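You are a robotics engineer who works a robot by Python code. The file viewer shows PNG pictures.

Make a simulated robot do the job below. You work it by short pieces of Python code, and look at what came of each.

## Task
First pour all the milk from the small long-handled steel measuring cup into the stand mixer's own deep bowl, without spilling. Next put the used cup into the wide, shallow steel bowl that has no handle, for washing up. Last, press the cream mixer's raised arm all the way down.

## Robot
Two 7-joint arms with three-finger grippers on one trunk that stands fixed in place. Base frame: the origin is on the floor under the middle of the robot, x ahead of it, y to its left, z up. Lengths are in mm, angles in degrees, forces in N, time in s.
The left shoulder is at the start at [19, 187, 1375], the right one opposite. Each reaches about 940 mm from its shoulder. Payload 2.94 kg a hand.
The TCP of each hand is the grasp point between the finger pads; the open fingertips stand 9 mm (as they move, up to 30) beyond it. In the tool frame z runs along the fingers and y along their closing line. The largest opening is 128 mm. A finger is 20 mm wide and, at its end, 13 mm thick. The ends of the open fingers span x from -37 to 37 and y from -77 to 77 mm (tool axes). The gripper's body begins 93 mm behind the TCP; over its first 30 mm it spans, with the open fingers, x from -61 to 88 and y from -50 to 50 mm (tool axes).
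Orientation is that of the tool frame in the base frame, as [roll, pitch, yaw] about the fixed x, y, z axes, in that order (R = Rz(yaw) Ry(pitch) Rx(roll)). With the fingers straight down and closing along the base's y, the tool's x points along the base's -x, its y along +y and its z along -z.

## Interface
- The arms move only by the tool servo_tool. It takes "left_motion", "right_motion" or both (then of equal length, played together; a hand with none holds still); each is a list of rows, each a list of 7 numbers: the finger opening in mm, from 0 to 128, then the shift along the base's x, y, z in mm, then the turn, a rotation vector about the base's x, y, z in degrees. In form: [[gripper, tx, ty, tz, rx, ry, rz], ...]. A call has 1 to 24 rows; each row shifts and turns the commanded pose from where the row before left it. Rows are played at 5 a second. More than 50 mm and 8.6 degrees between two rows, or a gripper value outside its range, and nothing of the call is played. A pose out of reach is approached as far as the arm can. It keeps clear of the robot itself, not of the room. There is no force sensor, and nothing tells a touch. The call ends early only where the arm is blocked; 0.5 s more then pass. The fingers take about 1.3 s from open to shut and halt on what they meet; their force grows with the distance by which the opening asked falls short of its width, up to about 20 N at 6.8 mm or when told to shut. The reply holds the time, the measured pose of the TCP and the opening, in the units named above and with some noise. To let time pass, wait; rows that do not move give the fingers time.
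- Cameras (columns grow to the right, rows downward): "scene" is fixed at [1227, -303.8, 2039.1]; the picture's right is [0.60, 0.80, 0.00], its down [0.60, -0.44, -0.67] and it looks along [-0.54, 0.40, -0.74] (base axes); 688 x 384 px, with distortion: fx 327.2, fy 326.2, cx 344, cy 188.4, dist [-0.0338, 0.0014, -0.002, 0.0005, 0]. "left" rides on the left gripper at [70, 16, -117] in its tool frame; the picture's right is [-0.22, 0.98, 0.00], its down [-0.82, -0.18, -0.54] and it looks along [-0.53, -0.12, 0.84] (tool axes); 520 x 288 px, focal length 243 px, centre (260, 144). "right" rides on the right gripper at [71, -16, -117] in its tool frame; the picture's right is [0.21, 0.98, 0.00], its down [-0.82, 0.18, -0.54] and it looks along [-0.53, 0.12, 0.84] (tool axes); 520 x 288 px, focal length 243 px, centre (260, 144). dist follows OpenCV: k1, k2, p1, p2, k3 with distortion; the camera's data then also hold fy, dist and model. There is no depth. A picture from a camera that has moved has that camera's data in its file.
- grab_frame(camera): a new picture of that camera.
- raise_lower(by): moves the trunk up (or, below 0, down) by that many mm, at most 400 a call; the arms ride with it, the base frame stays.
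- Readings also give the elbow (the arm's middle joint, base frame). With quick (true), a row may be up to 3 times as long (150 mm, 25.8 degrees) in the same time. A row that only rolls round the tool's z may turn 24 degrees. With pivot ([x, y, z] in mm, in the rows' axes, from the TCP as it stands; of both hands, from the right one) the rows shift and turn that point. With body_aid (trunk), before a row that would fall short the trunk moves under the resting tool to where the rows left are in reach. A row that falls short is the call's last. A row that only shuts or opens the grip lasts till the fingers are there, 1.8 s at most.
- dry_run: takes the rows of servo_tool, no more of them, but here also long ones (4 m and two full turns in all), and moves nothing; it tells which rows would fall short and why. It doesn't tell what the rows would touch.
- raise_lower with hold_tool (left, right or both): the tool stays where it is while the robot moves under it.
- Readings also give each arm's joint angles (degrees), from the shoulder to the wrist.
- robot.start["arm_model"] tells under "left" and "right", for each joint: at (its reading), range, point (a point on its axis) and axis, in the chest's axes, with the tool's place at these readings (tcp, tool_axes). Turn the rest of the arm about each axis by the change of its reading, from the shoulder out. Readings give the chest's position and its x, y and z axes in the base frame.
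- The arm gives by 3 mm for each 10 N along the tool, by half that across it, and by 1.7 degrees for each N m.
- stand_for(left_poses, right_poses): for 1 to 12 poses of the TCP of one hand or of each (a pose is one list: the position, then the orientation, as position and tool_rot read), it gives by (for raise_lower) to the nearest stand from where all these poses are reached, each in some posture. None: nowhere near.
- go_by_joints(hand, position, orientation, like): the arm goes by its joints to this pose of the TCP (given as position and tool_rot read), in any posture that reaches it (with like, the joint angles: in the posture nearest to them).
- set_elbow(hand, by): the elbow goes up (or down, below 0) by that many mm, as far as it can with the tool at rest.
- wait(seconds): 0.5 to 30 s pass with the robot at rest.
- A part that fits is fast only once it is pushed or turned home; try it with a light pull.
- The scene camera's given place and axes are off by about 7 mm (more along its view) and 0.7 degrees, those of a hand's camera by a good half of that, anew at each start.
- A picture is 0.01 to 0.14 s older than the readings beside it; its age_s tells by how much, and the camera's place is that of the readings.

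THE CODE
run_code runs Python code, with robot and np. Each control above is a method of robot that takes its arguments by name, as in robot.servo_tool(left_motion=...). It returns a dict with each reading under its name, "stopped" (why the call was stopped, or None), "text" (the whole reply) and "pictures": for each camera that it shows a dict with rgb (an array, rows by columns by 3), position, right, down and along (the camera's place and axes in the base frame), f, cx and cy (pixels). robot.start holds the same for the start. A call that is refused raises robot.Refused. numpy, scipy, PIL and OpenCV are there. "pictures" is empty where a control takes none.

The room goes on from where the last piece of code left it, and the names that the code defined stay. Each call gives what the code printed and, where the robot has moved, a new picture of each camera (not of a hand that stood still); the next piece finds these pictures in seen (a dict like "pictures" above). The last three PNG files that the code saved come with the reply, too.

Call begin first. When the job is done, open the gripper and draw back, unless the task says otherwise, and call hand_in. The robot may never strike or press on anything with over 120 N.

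Request:
begin()

```text
The code runs in /workdir/runs/start0.
time: 0.0
left_position: [371.7, 423.9, 1573.7]
left_tool_rot: [180.0, 0.1, 179.9]
left_width: 128.1
left_joint angles: [145.8, 20.7, 95.3, 70.4, 46.0, 115.2, 108.0]
left_elbow: [258.1, 149.4, 1645.8]
right_position: [338.9, -12.6, 1572.9]
right_tool_rot: [-180.0, 0.0, 179.9]
right_width: 127.9
right_joint angles: [142.0, 52.6, -73.7, 82.6, -42.1, 115.2, -105.1]
right_elbow: [242.7, -291.9, 1647.3]
trunk travel left (down, up): [-547.0, 0.0]
chest position: [-17.2, -0.3, 1342.4]
chest axes: [[0.993, -0.0002, -0.1179], [0.0002, 1.0, 0.0], [0.1179, 0.0, 0.993]]
at 0 s; pictures: scene, right, left
```

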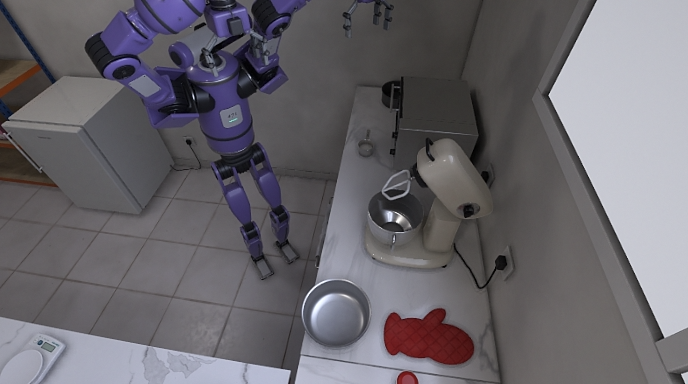

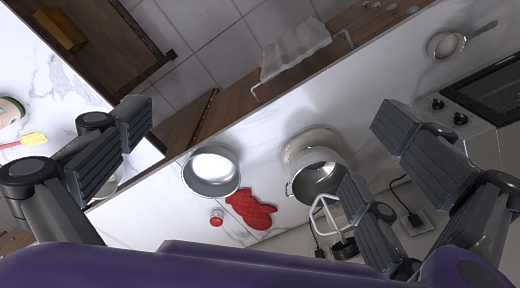

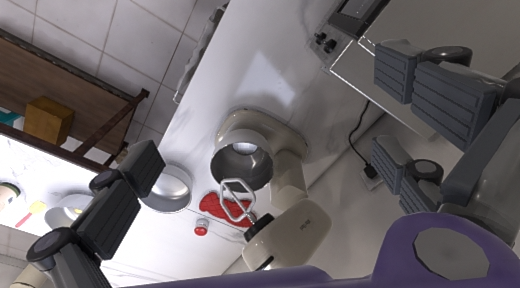

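```python
import cv2, json
from PIL import Image
S=robot.start
print({k:(v if k not in('pictures','text') else None) for k,v in S.items()})
for c,p in S['pictures'].items():
    print(c,{k:v for k,v in p.items() if k!='rgb'})
def save(p,name,s=2,box=None):
    im=p['rgb'] if isinstance(p,dict) else p
    if box: im=im[box[1]:box[3],box[0]:box[2]]
    im=cv2.resize(np.ascontiguousarray(im),None,fx=s,fy=s,interpolation=cv2.INTER_CUBIC)
    Image.fromarray(im).save(name)
save(S['pictures']['scene'],'a.png',4,(290,70,530,384))
save(S['pictures']['right'],'b.png',3)
save(S['pictures']['left'],'c.png',3)
```

```text
{'stopped': None, 'text': None, 'time': 0.0, 'left_position': [371.7, 423.9, 1573.7], 'left_tool_rot': [180.0, 0.1, 179.9], 'left_width': 128.1, 'left_joint angles': [145.8, 20.7, 95.3, 70.4, 46.0, 115.2, 108.0], 'left_elbow': [258.1, 149.4, 1645.8], 'right_position': [338.9, -12.6, 1572.9], 'right_tool_rot': [-180.0, 0.0, 179.9], 'right_width': 127.9, 'right_joint angles': [142.0, 52.6, -73.7, 82.6, -42.1, 115.2, -105.1], 'right_elbow': [242.7, -291.9, 1647.3], 'trunk travel left (down, up)': [-547.0, 0.0], 'chest position': [-17.2, -0.3, 1342.4], 'chest axes': [[0.993, -0.0002, -0.1179], [0.0002, 1.0, 0.0], [0.1179, 0.0, 0.993]], 'pictures': None, 'arm_model': {'left': {'at': [145.79, 20.72, 95.28, 70.36, 46.01, 115.16, 107.98], 'range': [[-66.0, 170.0], [-23.0, 147.0], [-147.0, 147.0], [2.0, 144.0], [-164.0, 164.0], [-115.0, 115.0], [-172.0, 172.0]], 'point': [[20.0, 125.6, 0.0], [32.1, 186.9, 37.6], [93.4, 166.7, 125.7], [237.7, 150.2, 337.4], [278.3, 227.0, 408.1], [330.3, 423.6, 512.2], [336.8, 423.6, 457.6]], 'axis': [[0.0, -0.9553, -0.2955], [-0.827, -0.1661, 0.5371], [-0.5611, 0.185, -0.8068], [-0.8267, -0.0764, 0.5575], [-0.2277, -0.8606, -0.4556], [-0.9443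, 0.3093, -0.1122], [-0.1181, -0.0004, 0.993]], 'slides': [False, False, False, False, False, False, False], 'tcp': [358.4, 423.7, 275.9], 'tool_axes': [[-0.993, 0.0007, -0.1181], [0.0006, 1.0, 0.0005], [0.1181, 0.0004, -0.993]]}, 'right': {'at': [142.03, 52.63, -73.71, 82.6, -42.15, 115.16, -105.11], 'range': [[-66.0, 170.0], [-23.0, 147.0], [-147.0, 147.0], [2.0, 144.0], [-164.0, 164.0], [-115.0, 115.0], [-172.0, 172.0]], 'point': [[20.0, -125.6, 0.0], [33.3, -187.2, 36.8], [88.0, -227.0, 122.5], [219.6, -290.7, 333.6], [254.5, -211.9, 405.0], [296.8, -12.4, 508.0], [303.3, -12.3, 453.4]], 'axis': [[0.0, -0.9553, 0.2955], [0.7883, -0.1818, -0.5878], [0.5013, -0.3641, 0.7849], [-0.8567, -0.0817, 0.5093], [0.1849, 0.8732, 0.451], [-0.9583, 0.2619, -0.1142], [0.1186, 0.0008, -0.9929]], 'slides': [False, False, False, False, False, False, False], 'tcp': [325.0, -12.2, 271.7], 'tool_axes': [[-0.9929, 0.0013, -0.1186], [0.0012, 1.0, 0.0009], [0.1186, 0.0008, -0.9929]]}}}
scene {'position': array([1227. , -303.8, 2039.1]), 'right': array([0.597 , 0.8023, 0.    ]), 'down': array([ 0.5972, -0.4443, -0.6678]), 'along': array([-0.5358,  0.3987, -0.7443]), 'f': 327.2, 'cx': 344.0, 'cy': 188.4, 'fy': 326.2, 'dist': array([-0.0338,  0.0014, -0.002 ,  0.0005,  0.    ]), 'model': 'radial', 'age_s': 0.056}
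right {'position': array([ 266.5,  -28.2, 1689.5]), 'right': array([-2.116e-01,  9.773e-01,  3.000e-04]), 'down': array([0.8213, 0.1776, 0.5421]), 'along': array([ 0.5298,  0.1149, -0.8403]), 'f': 243.3, 'cx': 260.0, 'cy': 144.0, 'age_s': 0.022}
left {'position': array([ 302.4,  437.8, 1690.5]), 'right': array([0.2143, 0.9767, 0.0012]), 'down': array([ 0.8211, -0.1809,  0.5414]), 'along': array([ 0.5291, -0.1151, -0.8408]), 'f': 243.3, 'cx': 260.0, 'cy': 144.0, 'age_s': 0.023}
at 0 s; pictures: a.png, b.png, c.png
```

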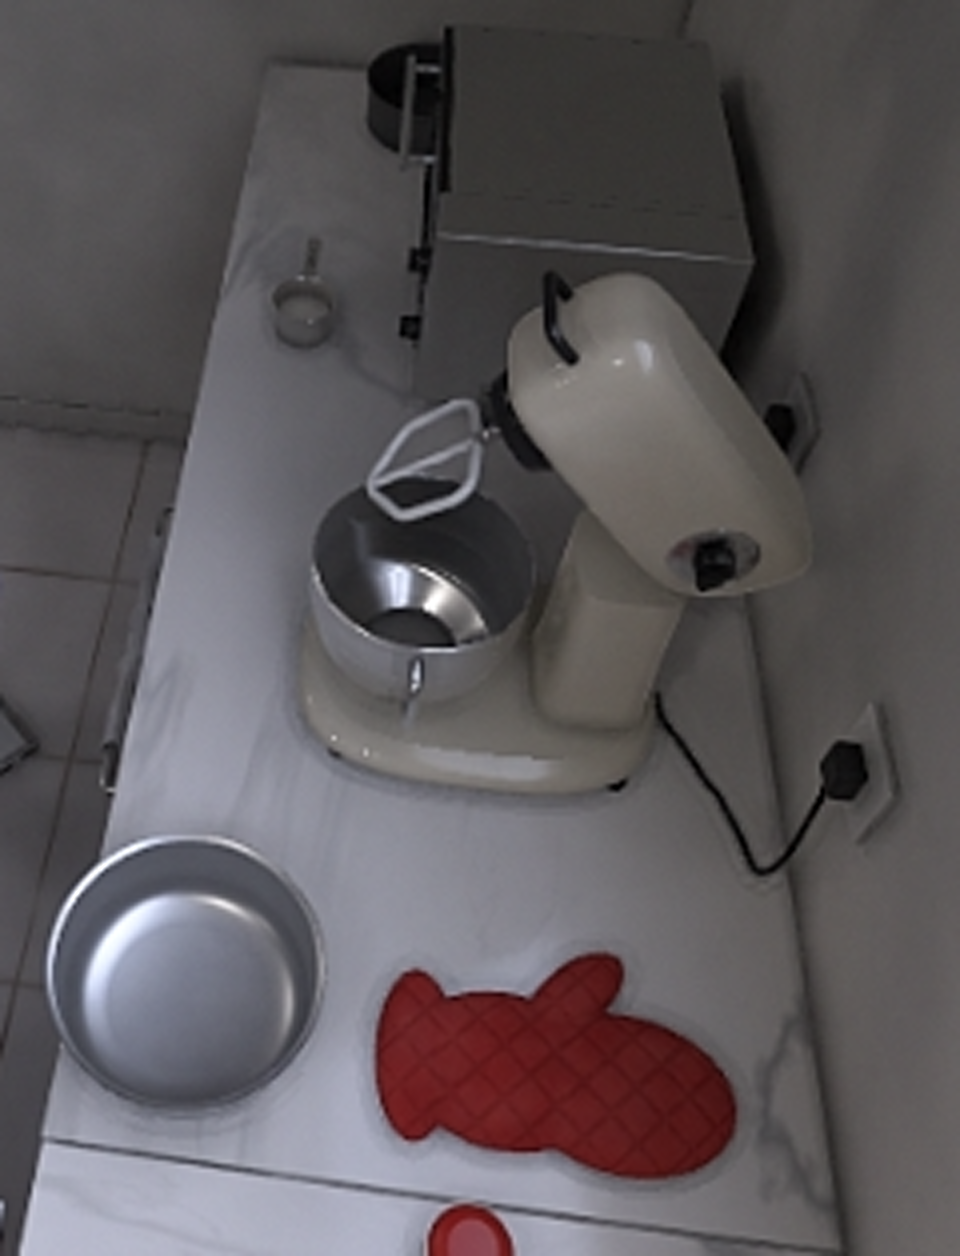

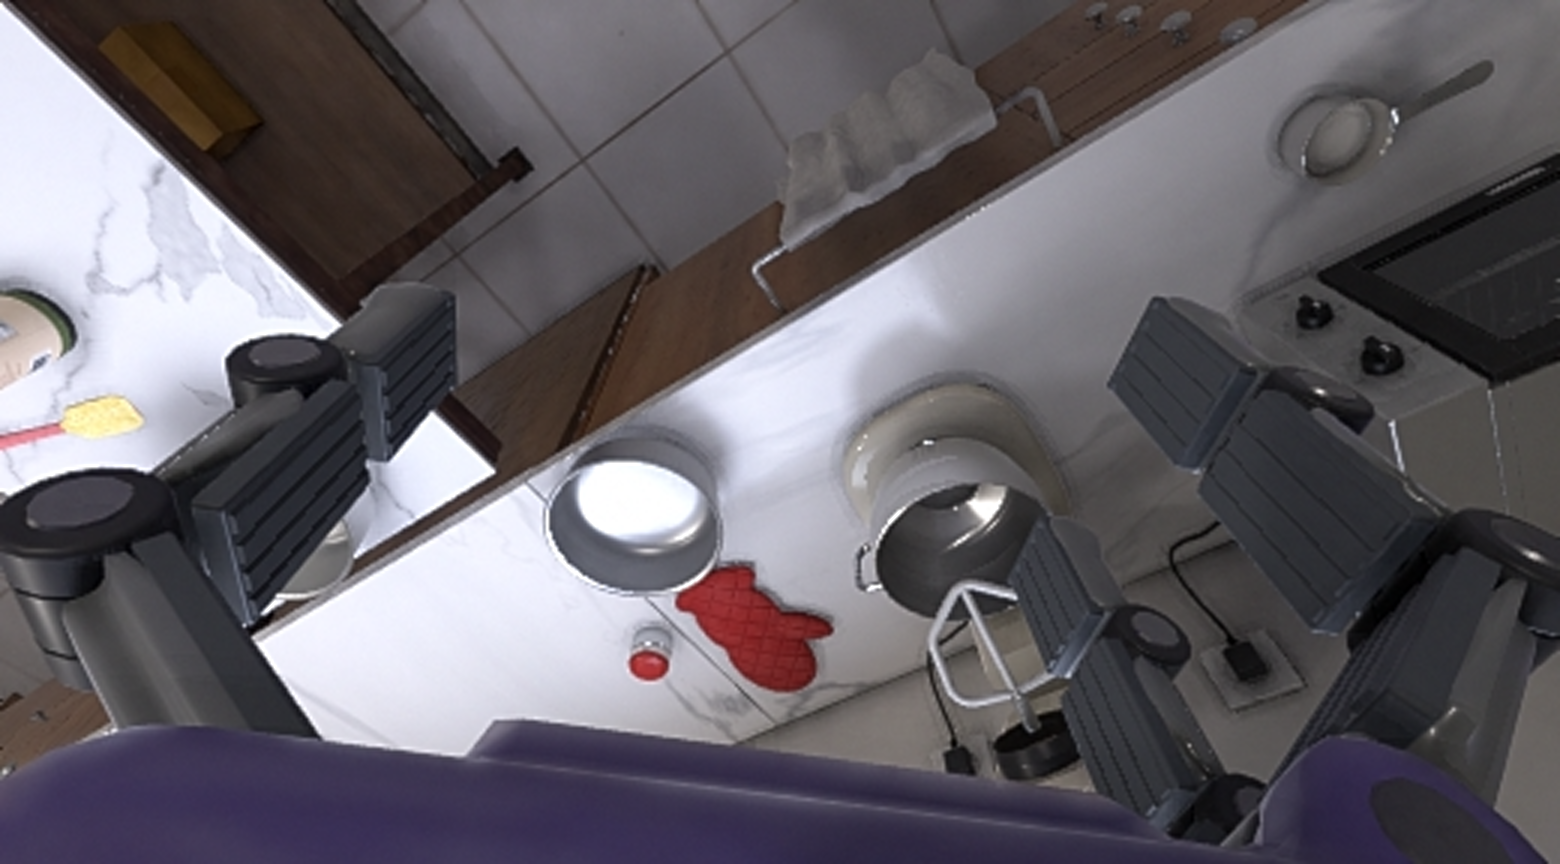

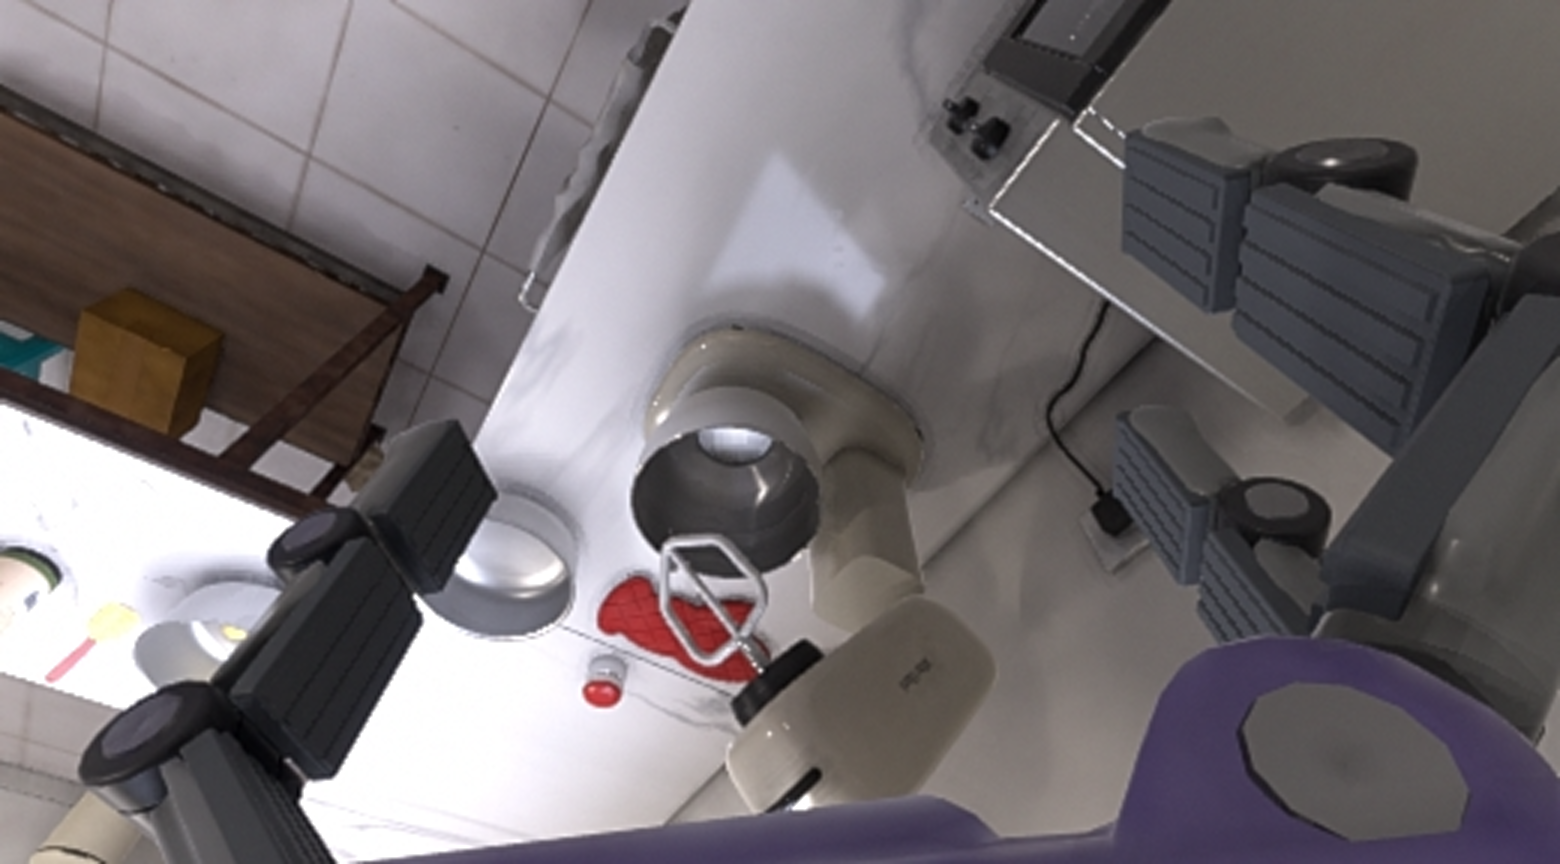

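```python
from scipy.spatial.transform import Rotation as Rot
np.set_printoptions(precision=1,suppress=True)
def ray(p,u,v):
    if 'dist' in p and p.get('dist') is not None:
        K=np.array([[p['f'],0,p['cx']],[0,p.get('fy',p['f']),p['cy']],[0,0,1]])
        x,y=cv2.undistortPoints(np.array([[[u,v]]],float),K,np.array(p['dist']))[0,0]
    else:
        x=(u-p['cx'])/p['f'];y=(v-p['cy'])/p['f']
    d=np.array(p['along'])+x*np.array(p['right'])+y*np.array(p['down'])
    return np.array(p['position'],float),d/np.linalg.norm(d)
def tri(obs):
    A=np.zeros((3,3));b=np.zeros(3);R=[]
    for p,u,v in obs:
        o,d=ray(p,u,v);M=np.eye(3)-np.outer(d,d);A+=M;b+=M@o;R.append((o,d))
    X=np.linalg.solve(A,b)
    return X,[round(float(np.linalg.norm(np.cross(X-o,d))),1) for o,d in R]
def onz(p,u,v,z):
    o,d=ray(p,u,v);return o+d*(z-o[2])/d[2]
def proj(p,X):
    X=np.atleast_2d(np.array(X,float))-np.array(p['position'])
    z=X@np.array(p['along']);x=X@np.array(p['right'])/z;y=X@np.array(p['down'])/z
    if 'dist' in p and p.get('dist') is not None:
        k1,k2,p1,p2,k3=p['dist'];r2=x*x+y*y;k=1+k1*r2+k2*r2*r2+k3*r2**3
        x,y=x*k+2*p1*x*y+p2*(r2+2*x*x),y*k+p1*(r2+2*y*y)+2*p2*x*y
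    return np.stack([p['cx']+p['f']*x,p['cy']+p.get('fy',p['f'])*y],1)
P0=S['pictures'];sc=P0['scene'];r0=P0['right'];l0=P0['left']
def s4(u,v):return (sc,290+(u+.5)/4-.5,70+(v+.5)/4-.5)
def z3(p,u,v,s=3):return (p,(u+.5)/s-.5,(v+.5)/s-.5)
print('cup rim',tri([s4(302,300),z3(r0,1350,133)]))
print('handle end',tri([s4(315,238),z3(r0,1492,67)]))
print('widebowl rim',tri([s4(187,970),z3(r0,633,525),z3(l0,492,577)]))
print('mixbowl rim',tri([s4(424,562),z3(r0,965,552),z3(l0,726,500)]))
print('salt',tri([s4(470,1240),z3(r0,648,664),z3(l0,602,692)]))
print('mitt thumb',tri([s4(610,958),z3(r0,831,630)]))
print('mitt cuff',tri([s4(415,1138),z3(r0,678,601),z3(l0,600,622)]))
print('beater tip',tri([s4(372,487),z3(r0,962,585),z3(l0,670,543)]))
print('knob',tri([s4(410,326),z3(r0,1383,357),z3(l0,990,137)]))
print('oven corner',tri([s4(440,235),z3(l0,1078,125)]))
```

```text
cup rim (array([285.2, 524. , 968.1]), [5.3, 5.3])
handle end (array([209.7, 605.9, 978.3]), [6.5, 6.5])
widebowl rim (array([887.1, -82.3, 981.4]), [0.9, 1.8, 1.3])
mixbowl rim (array([ 747.3,  283.6, 1096.2]), [4.4, 3.8, 2.5])
salt (array([1166.9,  -32.9,  961.9]), [3.3, 2.9, 1.6])
mitt thumb (array([1079.1,  226.7,  925.3]), [1.8, 1.8])
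mitt cuff (array([1079.3,   -7.8,  909.5]), [9.1, 2.5, 9.7])
beater tip (array([ 709.9,  245.3, 1192.3]), [2.7, 3.7, 1.6])
knob (array([ 453.2,  573.2, 1056.1]), [31.9, 25.6, 7.4])
oven corner (array([ 435.4,  612.1, 1133.2]), [13.8, 13.8])
at 0 s; pictures: none, as the robot has not moved
```

```python
for nm,(u,v) in dict(e1=(270,65),e2=(45,1138),e3=(140,700),wall1=(845,1250),wall2=(745,620),foot1=(335,752),foot2=(617,788)).items():
    print(nm,onz(*s4(u,v),905))
for nm,(u,v) in dict(e1=(1310,5),e2=(530,483),e3=(260,637),w1=(775,730),w2=(1230,545)).items():
    print('r',nm,onz(*z3(r0,u,v),905))
print('seam',tri([s4(45,1138),z3(r0,528,483)]))
for nm,(u,v) in dict(e1=(690,5),e2=(480,440)).items():
    print('l',nm,onz(*z3(l0,u,v),905))
ST=dict(S)
def upd(r):
    global ST
    for k,v in r.items():
        if k not in('pictures','text'): ST[k]=v
    return r
def pose(h):
    return np.array(ST[h+'_position'],float),Rot.from_euler('xyz',ST[h+'_tool_rot'],degrees=True)
def eul(R): return [float(x) for x in R.as_euler('xyz',degrees=True)]
def mkR(z,y=None,x=None):
    z=np.array(z,float);z/=np.linalg.norm(z)
    if y is not None:
        y=np.array(y,float);y-=z*(y@z);y/=np.linalg.norm(y);x=np.cross(y,z)
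    else:
        x=np.array(x,float);x-=z*(x@z);x/=np.linalg.norm(x);y=np.cross(z,x)
    return Rot.from_matrix(np.stack([x,y,z],1))
def rows_to(p0,R0,p1,R1,g,step=40,ang=7):
    d=np.array(p1,float)-p0;rv=(R1*R0.inv()).as_rotvec(degrees=True)
    n=max(1,int(np.ceil(max(np.linalg.norm(d)/step,np.linalg.norm(rv)/ang))))
    return [[float(g)]+[float(x) for x in d/n]+[float(x) for x in rv/n] for _ in range(n)]
def show(h):
    print(h,'t',ST['time'],ST[h+'_position'],ST[h+'_tool_rot'],'w',ST[h+'_width'],'q',ST[h+'_joint angles'],'el',ST[h+'_elbow'],'stop',ST['stopped'])
def play(h,rows,**kw):
    for i in range(0,len(rows),24):
        r=upd(robot.servo_tool(**{h+'_motion':rows[i:i+24]},**kw))
        if r['stopped']: print(r['text']);break
    show(h);return r
def move(h,p,R=None,g=128,step=40,ang=7,**kw):
    p0,R0=pose(h)
    return play(h,rows_to(p0,R0,p,R0 if R is None else R,g,step,ang),**kw)
def dry(h,wps,g=128):
    p0,R0=pose(h);rows=[]
    for p,R in wps:
        rows+=rows_to(p0,R0,p,R,g,4000,170);p0=np.array(p,float);R0=R
    r=robot.dry_run(**{h+'_motion':rows});print(r['text']);return r
def grab(c):
    return robot.grab_frame(camera=c)['pictures'][c]
Rd=Rot.from_euler('xyz',[180,0,180],degrees=True)
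for p in ([285,524,950],[650,250,1180],[887,-82,1000],[850,350,1250]):
    print(p,robot.stand_for(left_poses=[p+[180,0,180]])['text'],'|',robot.stand_for(right_poses=[p+[180,0,180]])['text'])
```

```text
e1 [-258.9  908.1  905. ]
e2 [ 905.7 -238.2  905. ]
e3 [609.5  58.1 905. ]
wall1 [1345.4  210.1  905. ]
wall2 [912.9 629.5 905. ]
foot1 [772.9 177.6 905. ]
foot2 [966.1 369.5 905. ]
r e1 [195.3 459.  905. ]
r e2 [ 909.9 -232.3  905. ]
r e3 [1303.1 -635.1  905. ]
r w1 [1362.4  198.6  905. ]
r w2 [811.3 742.2 905. ]
seam (array([ 907.3, -236.2,  908.2]), [2.2, 2.2])
l e1 [316.6 349.1 905. ]
l e2 [723.9 -50.4 905. ]
[285, 524, 950] by: 0.0 | by: None
[650, 250, 1180] by: -100.0 | by: None
[887, -82, 1000] by: None | by: None
[850, 350, 1250] by: None | by: None
at 0 s; pictures: scene
```

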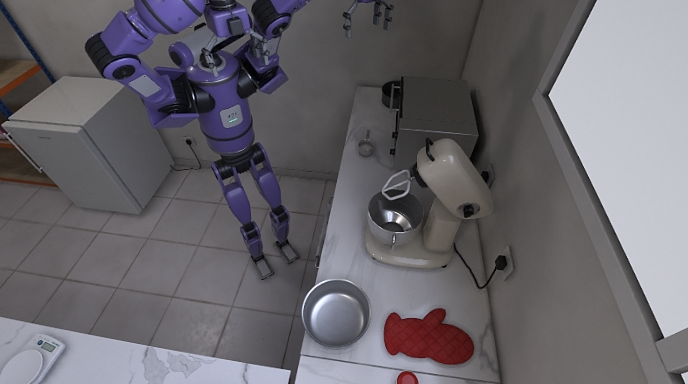

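```python
W=np.array([0.70,0.714,0]);W/=np.linalg.norm(W);U=np.array([-W[1],W[0],0]);Z=np.array([0,0,1.])
def uw(p):p=np.array(p);return np.array([p@W,p@U,p[2]])
def xy(w,u,z):return W*w+U*u+Z*z
r=dry('left',[([300,480,1400],Rd),([220,500,1150],Rd)])
print(r.keys())
```

```text
every row is in reach
dict_keys(['stopped', 'text', 'every row is in reach', 'pictures'])
at 0 s; pictures: scene
```

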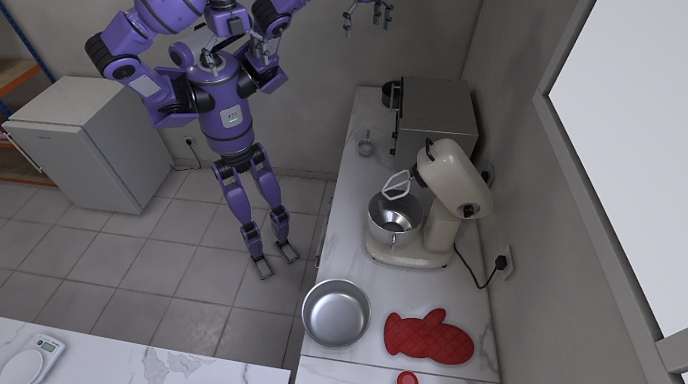

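```python
move('left',[300,480,1400],Rd)
V={}
V['a']=grab('left')
move('left',[220,500,1150],Rd)
V['b']=grab('left')
save(V['a'],'a.png',3);save(V['b'],'b.png',3)
print(ST['chest position'],ST['chest axes'])
```

```text
left t 2.3 [302.7, 478.0, 1397.9] [180.0, 0.1, 179.8] w 128.1 q [141.7, 18.6, 102.0, 103.5, 46.4, 88.1, 89.7] el [281.4, 141.7, 1623.4] stop None
left t 4.8 [218.8, 503.7, 1151.6] [179.9, -0.2, -179.7] w 128.1 q [128.5, 31.0, 120.2, 126.7, 70.0, 56.9, 62.0] el [330.3, 234.6, 1565.7] stop None
[-16.5, 0.5, 1341.0] [[0.9927, 0.0, -0.1202], [0.0, 1.0, 0.0002], [0.1202, -0.0002, 0.9927]]
at 5 s; pictures: scene, left, a.png, b.png
```

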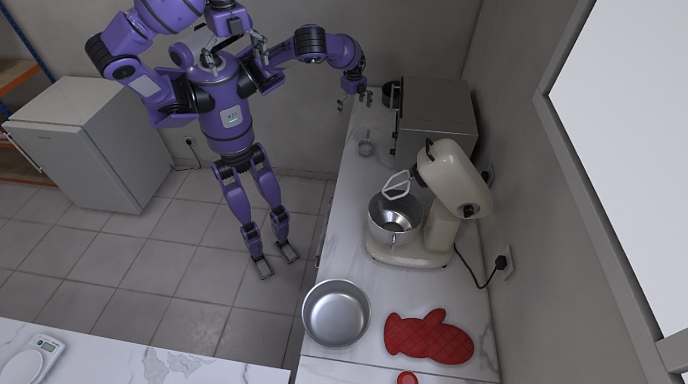

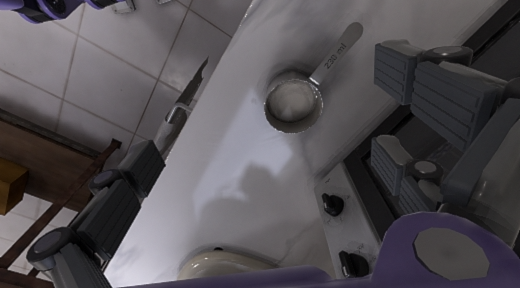

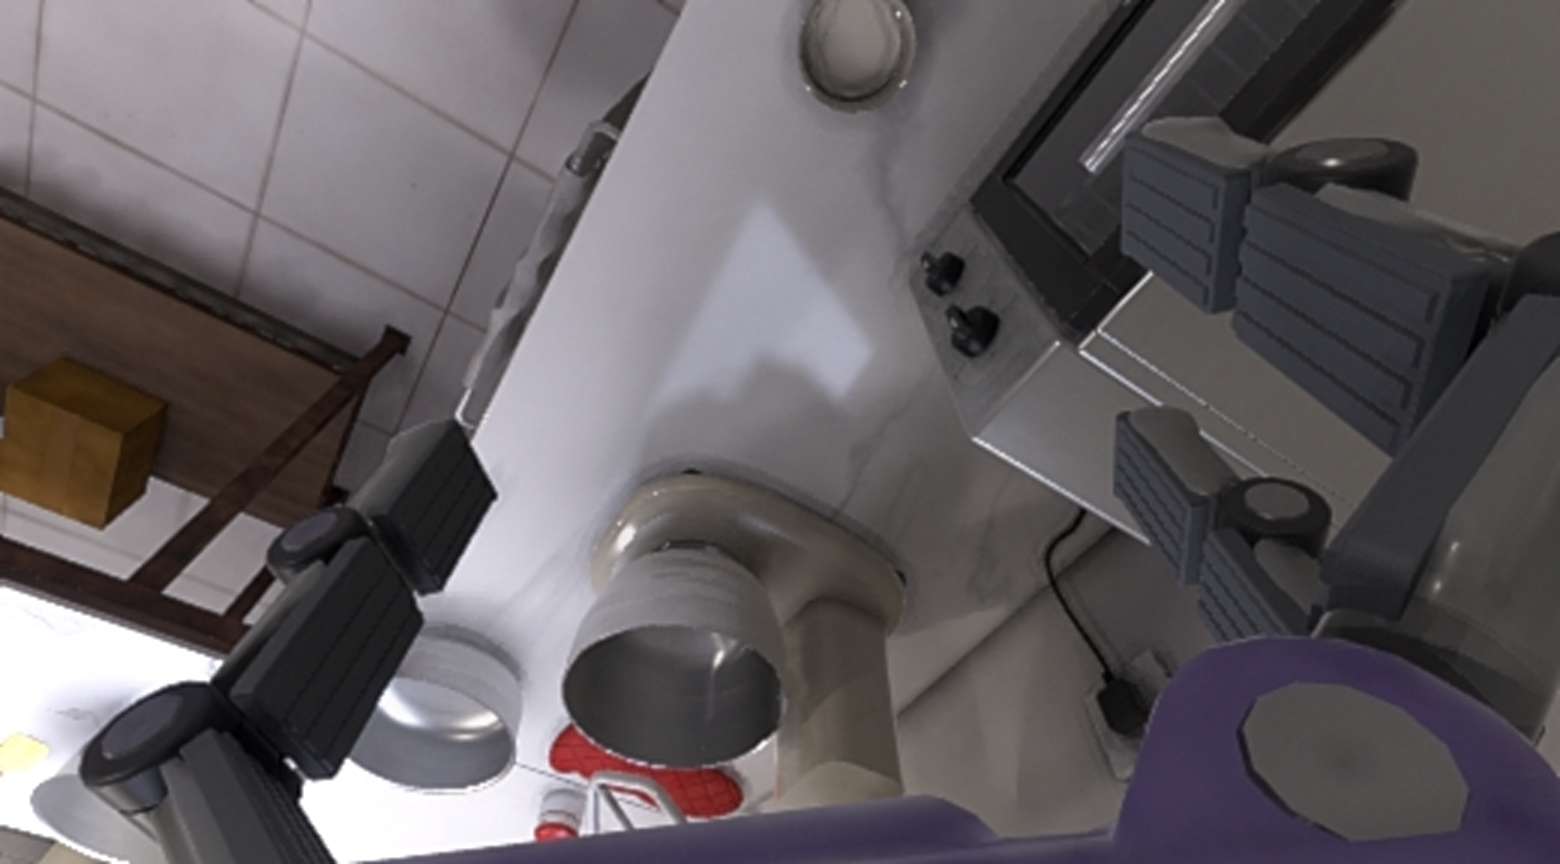

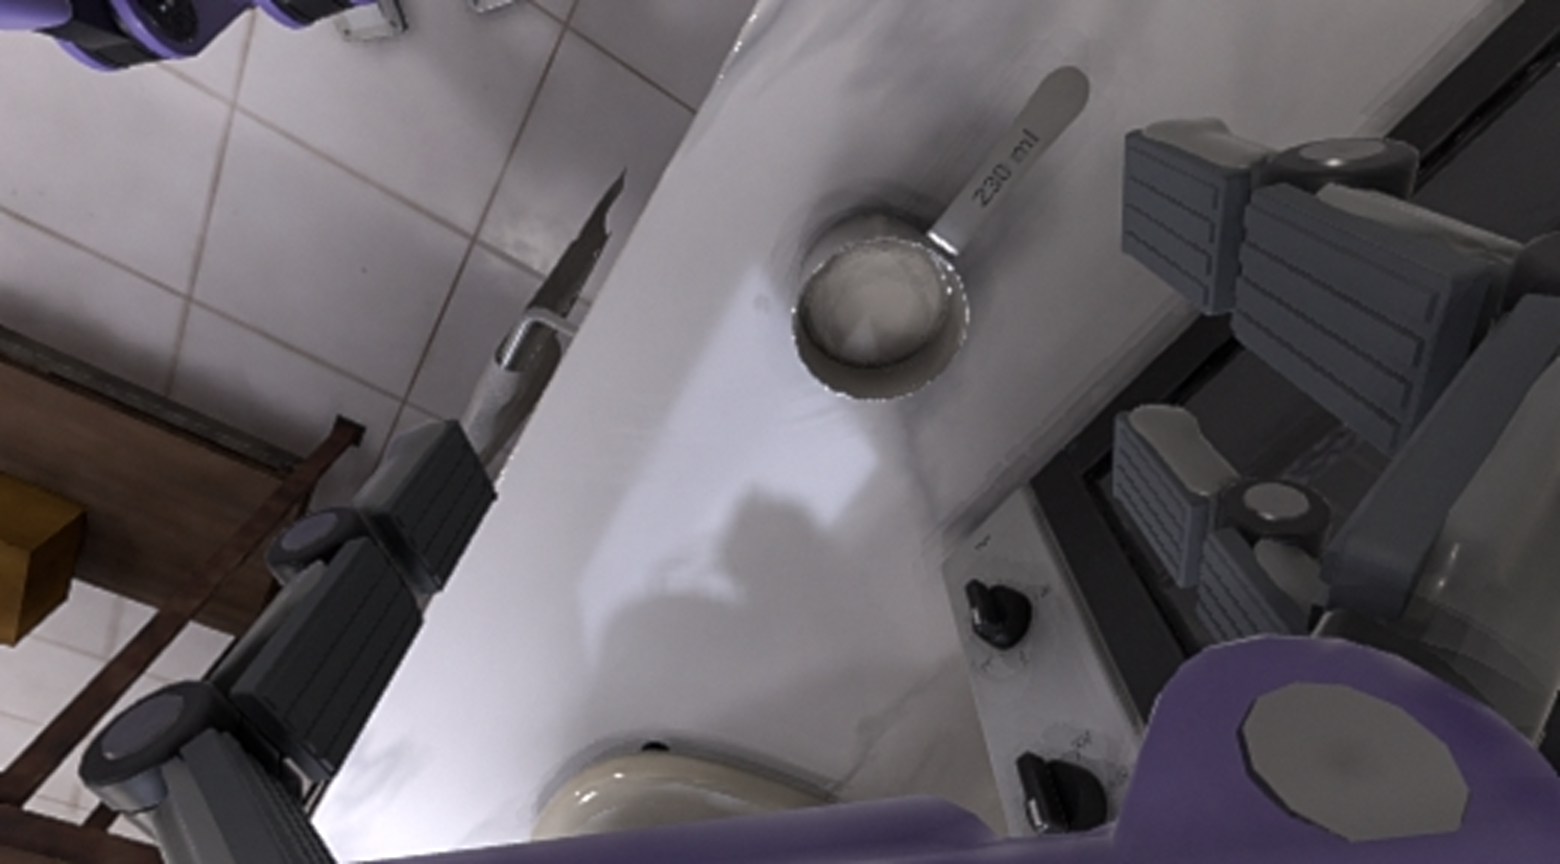

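```python
move('left',[230,510,1060],Rd)
V['c']=grab('left')
R1=mkR([0.5,0,-0.866],y=[0,1,0])
dry('left',[([170,500,1020],R1)])
save(V['c'],'a.png',3)
```

```text
left t 6.1 [228.3, 507.6, 1061.6] [-179.8, 0.2, 179.8] w 128.1 q [120.1, 36.7, 133.2, 123.8, 82.4, 48.9, 55.5] el [343.7, 281.3, 1517.1] stop None
every row is in reach
at 6 s; pictures: scene, left, a.png
```

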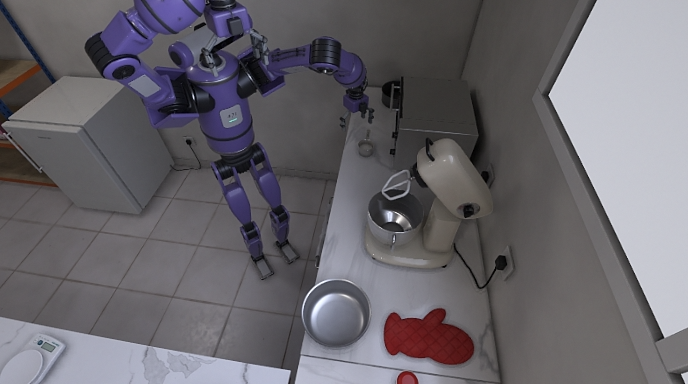

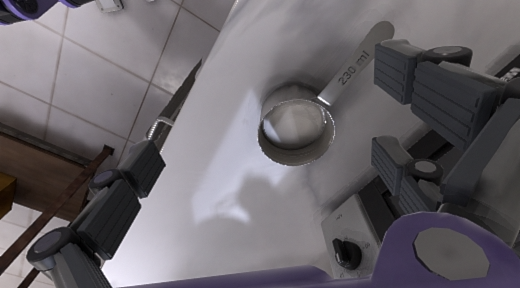

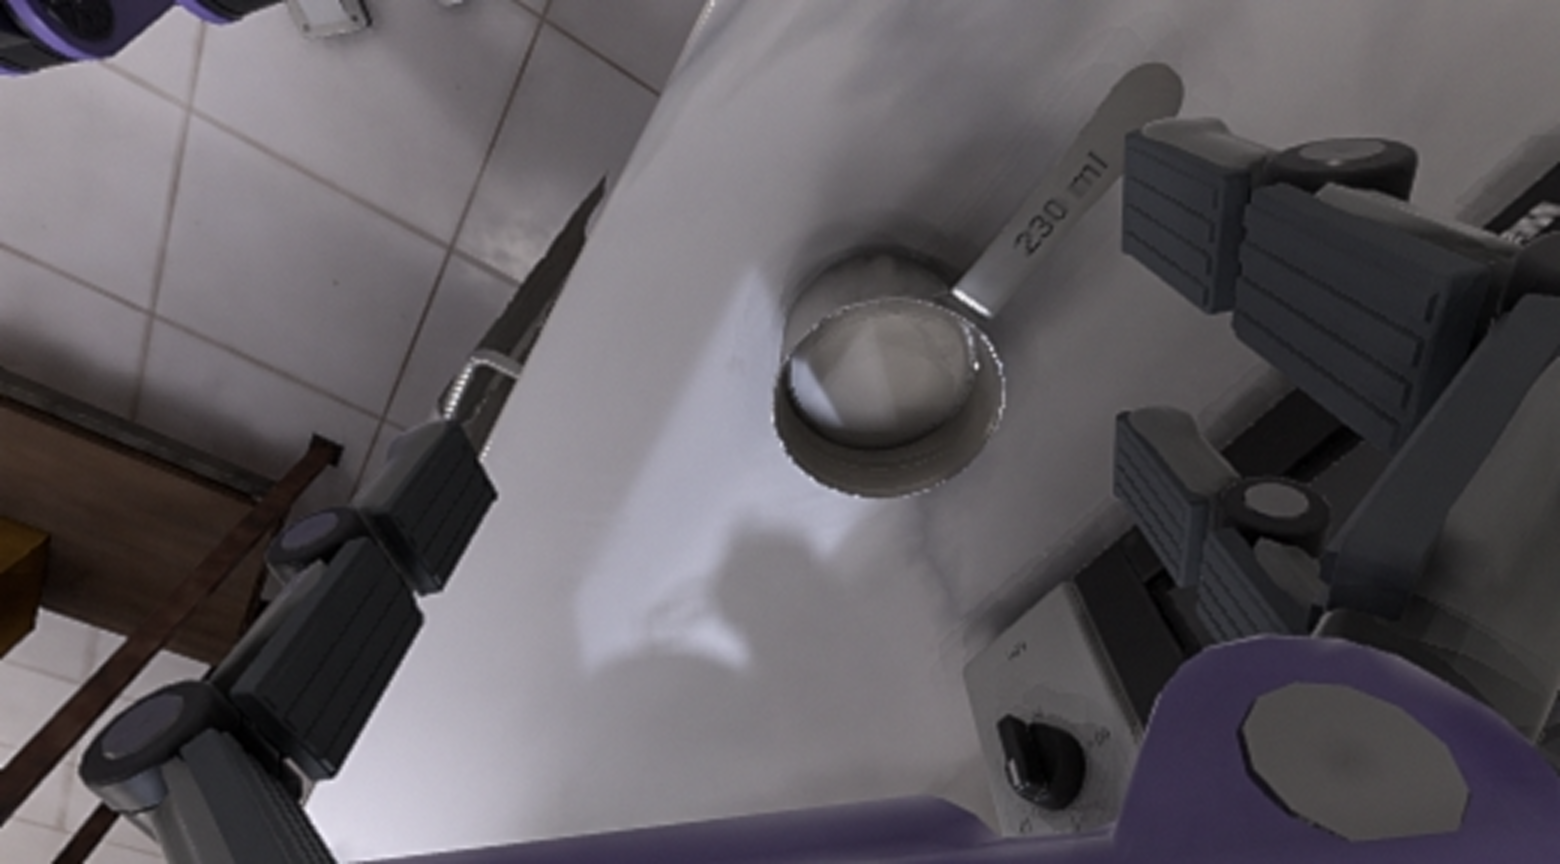

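```python
R1=mkR(W*np.sin(np.radians(25))-Z*np.cos(np.radians(25)),y=U)
r=dry('left',[(xy(500,170,1030),R1)])
if 'every row' in r['text']:
    move('left',xy(500,170,1030),R1)
    V['d']=grab('left');save(V['d'],'a.png',3)
```

```text
every row is in reach
left t 8.8 [227.7, 476.7, 1029.2] [180.0, 24.8, -134.1] w 128.1 q [117.9, 39.1, 146.6, 143.1, 142.6, 55.2, 49.4] el [345.1, 297.3, 1501.5] stop None
at 9 s; pictures: scene, left, a.png
```

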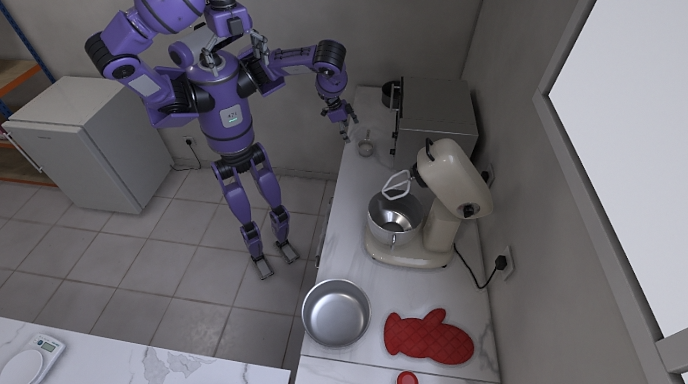

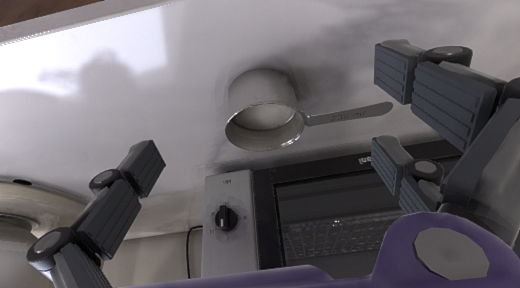

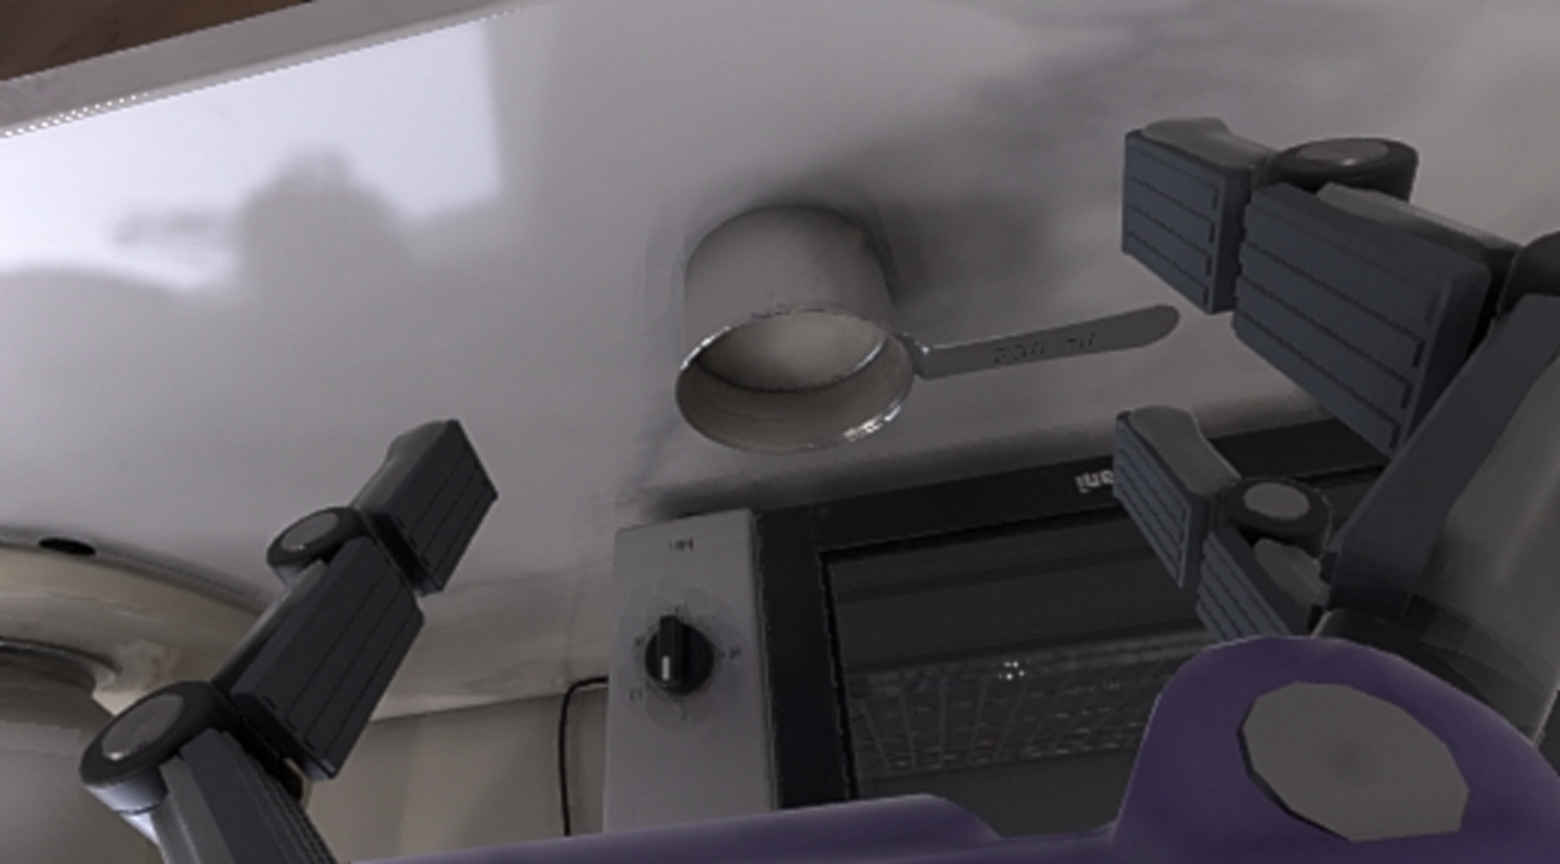

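```python
from scipy.optimize import least_squares
def circ(c,r,n=360,R=None):
    t=np.linspace(0,2*np.pi,n,endpoint=False);P=np.stack([r*np.cos(t),r*np.sin(t),0*t],1)
    if R is not None:P=R.apply(P)
    return P+np.array(c)
def fitcirc(obs,x0,fix=None):
    def f(x):
        if fix:
            x=x.copy()
            for k,v in fix.items():x[k]=v
        o=[]
        for p,u,v in obs:
            X=onz(p,u,v,x[2]);o.append(np.hypot(*(X[:2]-x[:2]))-x[3])
        return o
    s=least_squares(f,x0);x=s.x
    if fix:
        for k,v in fix.items():x[k]=v
    return x,np.array(s.fun)
def L(p,pts,s=3):return [z3(p,u,v,s) for u,v in pts]
rim=L(V['b'],[(793,320),(880,400),(969,315),(880,237),(820,260),(820,378),(945,375)])+L(V['c'],[(773,410),(885,497),(1005,392),(890,298),(810,328),(810,472),(970,460)])+L(V['d'],[(677,398),(790,452),(914,365),(800,309),(720,332),(720,440),(880,425)])
x,e=fitcirc(rim,[285,524,965,40]);print('rim',x,e);CUP=x
milk=L(V['b'],[(803,315),(870,367),(947,305),(920,350),(825,352)])+L(V['c'],[(790,380),(875,449),(975,370),(940,427),(820,432)])+L(V['d'],[(700,358),(775,391),(885,340),(840,378),(730,381)])
x,e=fitcirc(milk,[285,524,945,37]);print('milk',x,e)
foot=L(V['c'],[(800,290),(870,252),(925,265),(830,263)])+L(V['d'],[(690,262),(775,205),(860,232),(720,222),(830,212)])
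x,e=fitcirc(foot,[285,524,905,35],fix={0:CUP[0],1:CUP[1]});print('foot',x,e)
print('hend',tri([z3(V['b'],1082,70),z3(V['c'],1172,66),z3(V['d'],1180,319)]))
print('hroot',tri([z3(V['b'],943,241),z3(V['c'],972,300),z3(V['d'],925,361)]))
print('h2',tri([z3(V['b'],983,197),z3(V['c'],1026,245),z3(V['d'],1000,355)]))
print('edgeL',onz(*z3(V['b'],1042,82),972),onz(*z3(V['b'],1085,108),972))
print('oven knob tip',tri([z3(V['b'],980,595),z3(V['c'],1012,735),z3(V['d'],668,640)]))
print('oven corner low',tri([z3(V['b'],945,570),z3(V['c'],965,665),z3(V['d'],617,530)]))
print('mixer foot',tri([z3(V['b'],655,746),z3(V['a'],692,472),z3(V['d'],66,546),z3(l0,737,327)]))
print('oven top corner',tri([z3(V['a'],975,440),z3(l0,991,210)]))
print('oven handle end',tri([z3(V['a'],1090,165),s4(405,165)]))
```

```text
rim [294.3 533.7 959.   40.3] [-0.   0.5 -0.2 -0.3  1.  -1.   2.1  0.6  0.7 -0.9 -1.   0.2 -0.2 -1.
 -0.  -0.2  0.2  0.1 -0.1 -1.2  0.8]
milk [294.2 534.  932.9  35.9] [ 0.   0.4 -0.5  0.3  0.5 -0.7  1.  -0.8  0.4  0.7 -1.  -0.4  0.9  0.1
 -1. ]
foot [294.3 533.7 907.8  36.5] [ 0.8  0.3 -0.6  1.1 -0.6 -0.1 -0.9  0.7 -0.6]
hend (array([205.6, 622.9, 958.7]), [0.9, 0.4, 1.1])
hroot (array([262.8, 565.1, 956.7]), [0.2, 0.3, 0.1])
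h2 (array([246.5, 582.5, 959.6]), [0.4, 0.8, 0.7])
edgeL [205.2 604.1 972. ] [217.5 619.7 972. ]
oven knob tip (array([436.7, 559.4, 997.8]), [1.5, 1.3, 1.5])
oven corner low (array([487.4, 552.6, 921.9]), [1.8, 1.9, 0.7])
mixer foot (array([639.2, 311.3, 912.2]), [0.7, 1.0, 2.6, 1.6])
oven top corner (array([ 477.3,  551.7, 1172.8]), [0.0, 0.0])
oven handle end (array([ 342.5,  618.6, 1164.7]), [2.2, 2.2])
at 9 s; pictures: none, as the robot has not moved
```

```python
AM=S['arm_model']
def chest():
    return np.array(ST['chest position'],float),np.array(ST['chest axes'],float).T
def fkc(h,q,full=False):
    m=AM[h];R=np.eye(3);t=np.zeros(3);pts=[];axs=[]
    for i in range(7):
        a=np.array(m['axis'][i]);a=a/np.linalg.norm(a);p=np.array(m['point'][i])
        pts.append(R@p+t);axs.append(R@a)
        th=np.radians(q[i]-m['at'][i]);K=np.array([[0,-a[2],a[1]],[a[2],0,-a[0]],[-a[1],a[0],0]])
        Ri=np.eye(3)+np.sin(th)*K+(1-np.cos(th))*K@K
        t=R@(p-Ri@p)+t;R=R@Ri
    P=R@np.array(m['tcp'])+t;Rt=R@np.array(m['tool_axes']).T
    return (P,Rt,np.array(pts),np.array(axs)) if full else (P,Rt)
def fk(h,q,ch=None):
    c,C=ch or chest();P,R,pts,axs=fkc(h,q,True)
    return C@P+c,C@R,pts@C.T+c,axs@C.T
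P,R,pts,_=fk('left',ST['left_joint angles']);print(P,eul(Rot.from_matrix(R)),pts,ST['left_position'])
move('left',xy(480,100,1200),mkR(W*.3-Z,y=U))
R2=mkR(np.array([0.85,-0.05,-0.55]),y=[0,1,0])
r=dry('left',[([480,330,1250],R2)])
```

```text
[ 227.1  476.2 1029.3] [-179.99828764056252, 24.838516400259184, -134.1665084687463] [[   0.7  125.4 1340.1]
 [  23.   189.  1368. ]
 [ 118.5  213.9 1414.8]
 [ 345.4  295.  1503.3]
 [ 298.7  345.5 1414.9]
 [ 157.5  404.5 1245.3]
 [ 173.6  421.1 1195.4]] [227.7, 476.7, 1029.2]
left t 10.7 [235.7, 467.0, 1056.3] [-179.8, 23.5, -134.1] w 128.1 q [145.4, 62.2, 145.6, 144.1, 163.1, 33.5, 11.0] el [213.5, 392.2, 1609.6] stop None
left hand would fall short: row 1 (row 1: joint 3, 4, 5 at its end (1 is at the shoulder); short by 329.0 mm and 56.0 degrees; another posture of the arm reaches the last pose; with body_aid the robot looks for a place from which the rows are in reach)
at 11 s; pictures: scene, left
```

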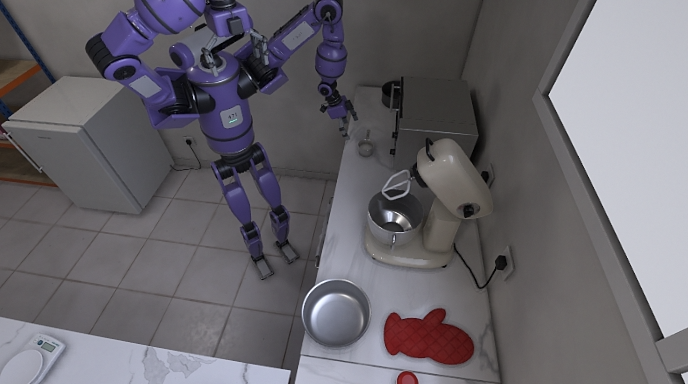

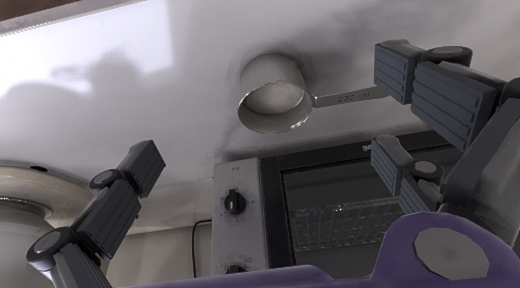

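```python
def move(h,p,R=None,g=128,step=40,ang=7,check=True,**kw):
    p0,R0=pose(h);R=R0 if R is None else R
    rows=rows_to(p0,R0,p,R,g,step,ang)
    if check:
        t=robot.dry_run(**{h+'_motion':rows if len(rows)<=24 else rows_to(p0,R0,p,R,g,max(step,60),max(ang,8))[:24]})['text']
        if 'every row' not in t: print('NOT MOVED:',t);return False
    r=play(h,rows,**kw)
    p1,R1=pose(h);e=np.linalg.norm(p1-p);a=np.degrees((R1*R.inv()).magnitude())
    if e>6 or a>2: print('OFF by',round(e,1),round(a,1));print(r['text']);return False
    return True
dry('left',[([260,490,1100],Rd),([330,450,1300],Rd)])
dry('left',[([260,490,1100],Rd),([330,450,1300],Rd),([480,330,1300],R2)])
```

```text
left hand would fall short: row 2 (row 2: joint 1, 5 at its end (1 is at the shoulder); short by 130.0 mm and 0.0 degrees; another posture of the arm reaches the last pose; with body_aid the robot looks for a place from which the rows are in reach)
left hand would fall short: row 2, 3 (row 2: joint 1, 5 at its end (1 is at the shoulder); short by 130.0 mm and 0.0 degrees; another posture of the arm reaches the last pose; with body_aid the robot looks for a place from which the rows are in reach)
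at 11 s; pictures: scene
```

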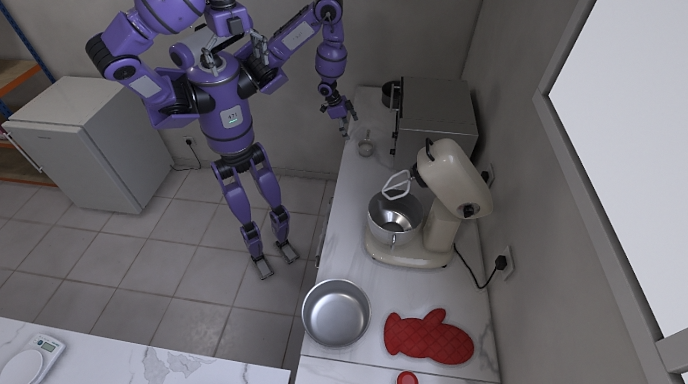

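```python
def ik(h,p,R,q0,ch=None,w=0.0,margin=0):
    c,C=ch or chest();pc=C.T@(np.array(p,float)-c);Rc=C.T@R.as_matrix()
    lo=np.array(AM[h]['range'])[:,0]+margin;hi=np.array(AM[h]['range'])[:,1]-margin
    q=np.clip(np.array(q0,float),lo,hi)
    for it in range(120):
        P,Rt,pts,axs=fkc(h,q,True)
        e=np.r_[pc-P,200*Rot.from_matrix(Rc@Rt.T).as_rotvec()]
        if np.linalg.norm(e)<0.3:break
        J=np.vstack([np.cross(axs,P-pts).T,200*axs.T])
        act=np.ones(7)
        for _ in range(3):
            Ja=J*act;dq=np.degrees(Ja.T@np.linalg.solve(Ja@Ja.T+100*np.eye(6),e))
            b=((q<=lo+1e-6)&(dq<0))|((q>=hi-1e-6)&(dq>0))
            if not b.any():break
            act[b]=0
        m=np.abs(dq).max()
        if m>20:dq*=20/m
        q=np.clip(q+dq,lo,hi)
    return q,np.linalg.norm(e)
rng=np.random.default_rng(0)
def iks(h,p,R,n=30,ch=None,margin=0):
    rg=np.array(AM[h]['range']);out=[]
    for i in range(n):
        q,e=ik(h,p,R,rg[:,0]+rng.random(7)*(rg[:,1]-rg[:,0]),ch,margin=margin)
        if e<1:out.append(q)
    out.sort(key=lambda q:-np.minimum(q-rg[:,0],rg[:,1]-q).min())
    return out
for q in iks('left',[300,480,1200],Rd,40):print(q,fk('left',q)[2][3])
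dry('left',[([260,490,1100],Rd),([240,520,1200],Rd)])
```

```text
[ 129.    19.3  117.5  119.7 -113.8  -68.4 -102.6] [ 341.4  164.3 1549.8]
[ 125.2   17.3  114.5  119.8 -110.9  -72.9 -104.6] [ 353.3  158.7 1526.3]
[ 121.6   15.7  111.6  119.9 -108.5  -77.  -106.1] [ 363.   155.  1503.8]
[ 84.8 123.8 -81.1 120.1 108.1 -81.3  14. ] [ -30.9  531.8 1479.1]
[ 116.6  124.4 -107.6  120.   102.   -89.2   16.1] [ -31.4  543.7 1436.4]
[ 74.1 124.4 -72.4 120.  110.3 -78.6  13. ] [ -29.7  526.2 1493.4]
[141.   27.2 126.5 119.3  54.4  54.6  86.4] [ 292.7  194.6 1617.9]
[-33.7  92.6  51.  115.4 100.3 -97.8  19.3] [ -23.7  560.7 1386.7]
[ -27.7   90.9   47.1  115.6   99.2 -100.5   19.8] [ -20.5  562.4 1371.7]
[ 30.2 134.  -41.5 118.5 124.5 -63.    4.2] [  -8.5  477.  1574.9]
[152.5  37.2 134.1 118.8  36.1  42.8 101.8] [ 231.4  242.2 1667.3]
[153.2  37.9 134.5 118.8  34.8  42.2 103. ] [ 227.6  245.4 1669.4]
[ -36.    93.1   52.5  115.3  -79.3   96.9 -160.9] [ -24.6  559.9 1391.8]
[ 157.6  132.8 -137.   118.6   92.  -105.    17.9] [ -18.2  549.8 1349.7]
[ 148.8  129.8 -131.8  119.   -85.2  100.3 -162.4] [ -24.   550.3 1375.1]
[ -17.2   86.9   41.3  116.1   96.5 -106.4   20.7] [ -11.6  564.3 1339.6]
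[ -13.    84.8   39.4  116.3   95.2 -109.3   21. ] [  -6.4  564.2 1324.3]
[ 91.1  10.5  86.4 120.2  87.2 111.3  67.5] [ 390.6  179.3 1314.4]
[ -10.1   83.2   38.2  116.4  -85.9  111.5 -158.8] [  -1.9  563.6 1312.6]
[  90.    10.6   85.5  120.2  -92.3 -112.6 -112.5] [ 389.9  181.8 1307.9]
[167.7  53.2 141.8 118.1  -2.6  36.  136.6] [ 139.1  326.  1691.5]
[167.7  53.2 141.8 118.1  -2.6  36.  136.6] [ 139.1  326.1 1691.5]
[167.9  53.4 141.8 118.1  -3.1  36.  137.1] [ 138.   327.1 1691.4]
[168.3  53.8 142.  118.1  -4.2  36.  138.1] [ 135.6  329.5 1691.3]
[  -6.9   81.2   37.1  116.6  -87.1  114.1 -158.6] [   3.7  562.5 1299.1]
[ 10.  146.8 -35.1 117.5 142.3 -50.4 -10. ] [  32.8  413.3 1633. ]
[ 11.9 145.3 -35.3 117.6 -40.1  51.7 172. ] [  27.1  421.3 1627.5]
left hand would fall short: row 2 (row 2: joint 1, 5 at its end (1 is at the shoulder); short by 49.0 mm and 0.0 degrees; another posture of the arm reaches the last pose; with body_aid the robot looks for a place from which the rows are in reach)
at 11 s; pictures: scene
```

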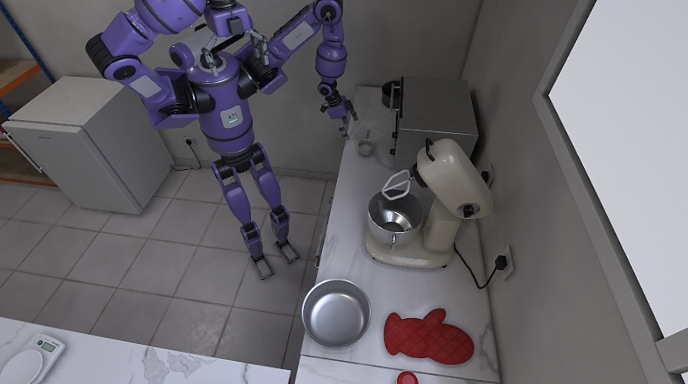

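```python
move('left',[260,480,1090],Rd)
upd(robot.set_elbow(hand='left',by=-120));show('left')
dry('left',[([330,400,1350],Rd)])
```

```text
left t 13.4 [258.2, 480.7, 1091.2] [180.0, -0.3, 179.7] w 128.1 q [168.2, 74.0, 144.0, 123.6, 133.5, -24.2, -8.8] el [108.4, 432.9, 1625.8] stop None
left t 14.3 [258.7, 480.7, 1091.2] [179.8, -0.3, 179.7] w 128.1 q [170.2, 76.1, 143.9, 123.4, 128.5, -26.2, -4.5] el [99.9, 443.9, 1620.3] stop None
left hand would fall short: row 1 (row 1: joint 1, 3, 5 at its end (1 is at the shoulder); short by 192.0 mm and 0.0 degrees; another posture of the arm reaches the last pose; with body_aid the robot looks for a place from which the rows are in reach)
at 14 s; pictures: scene, left
```

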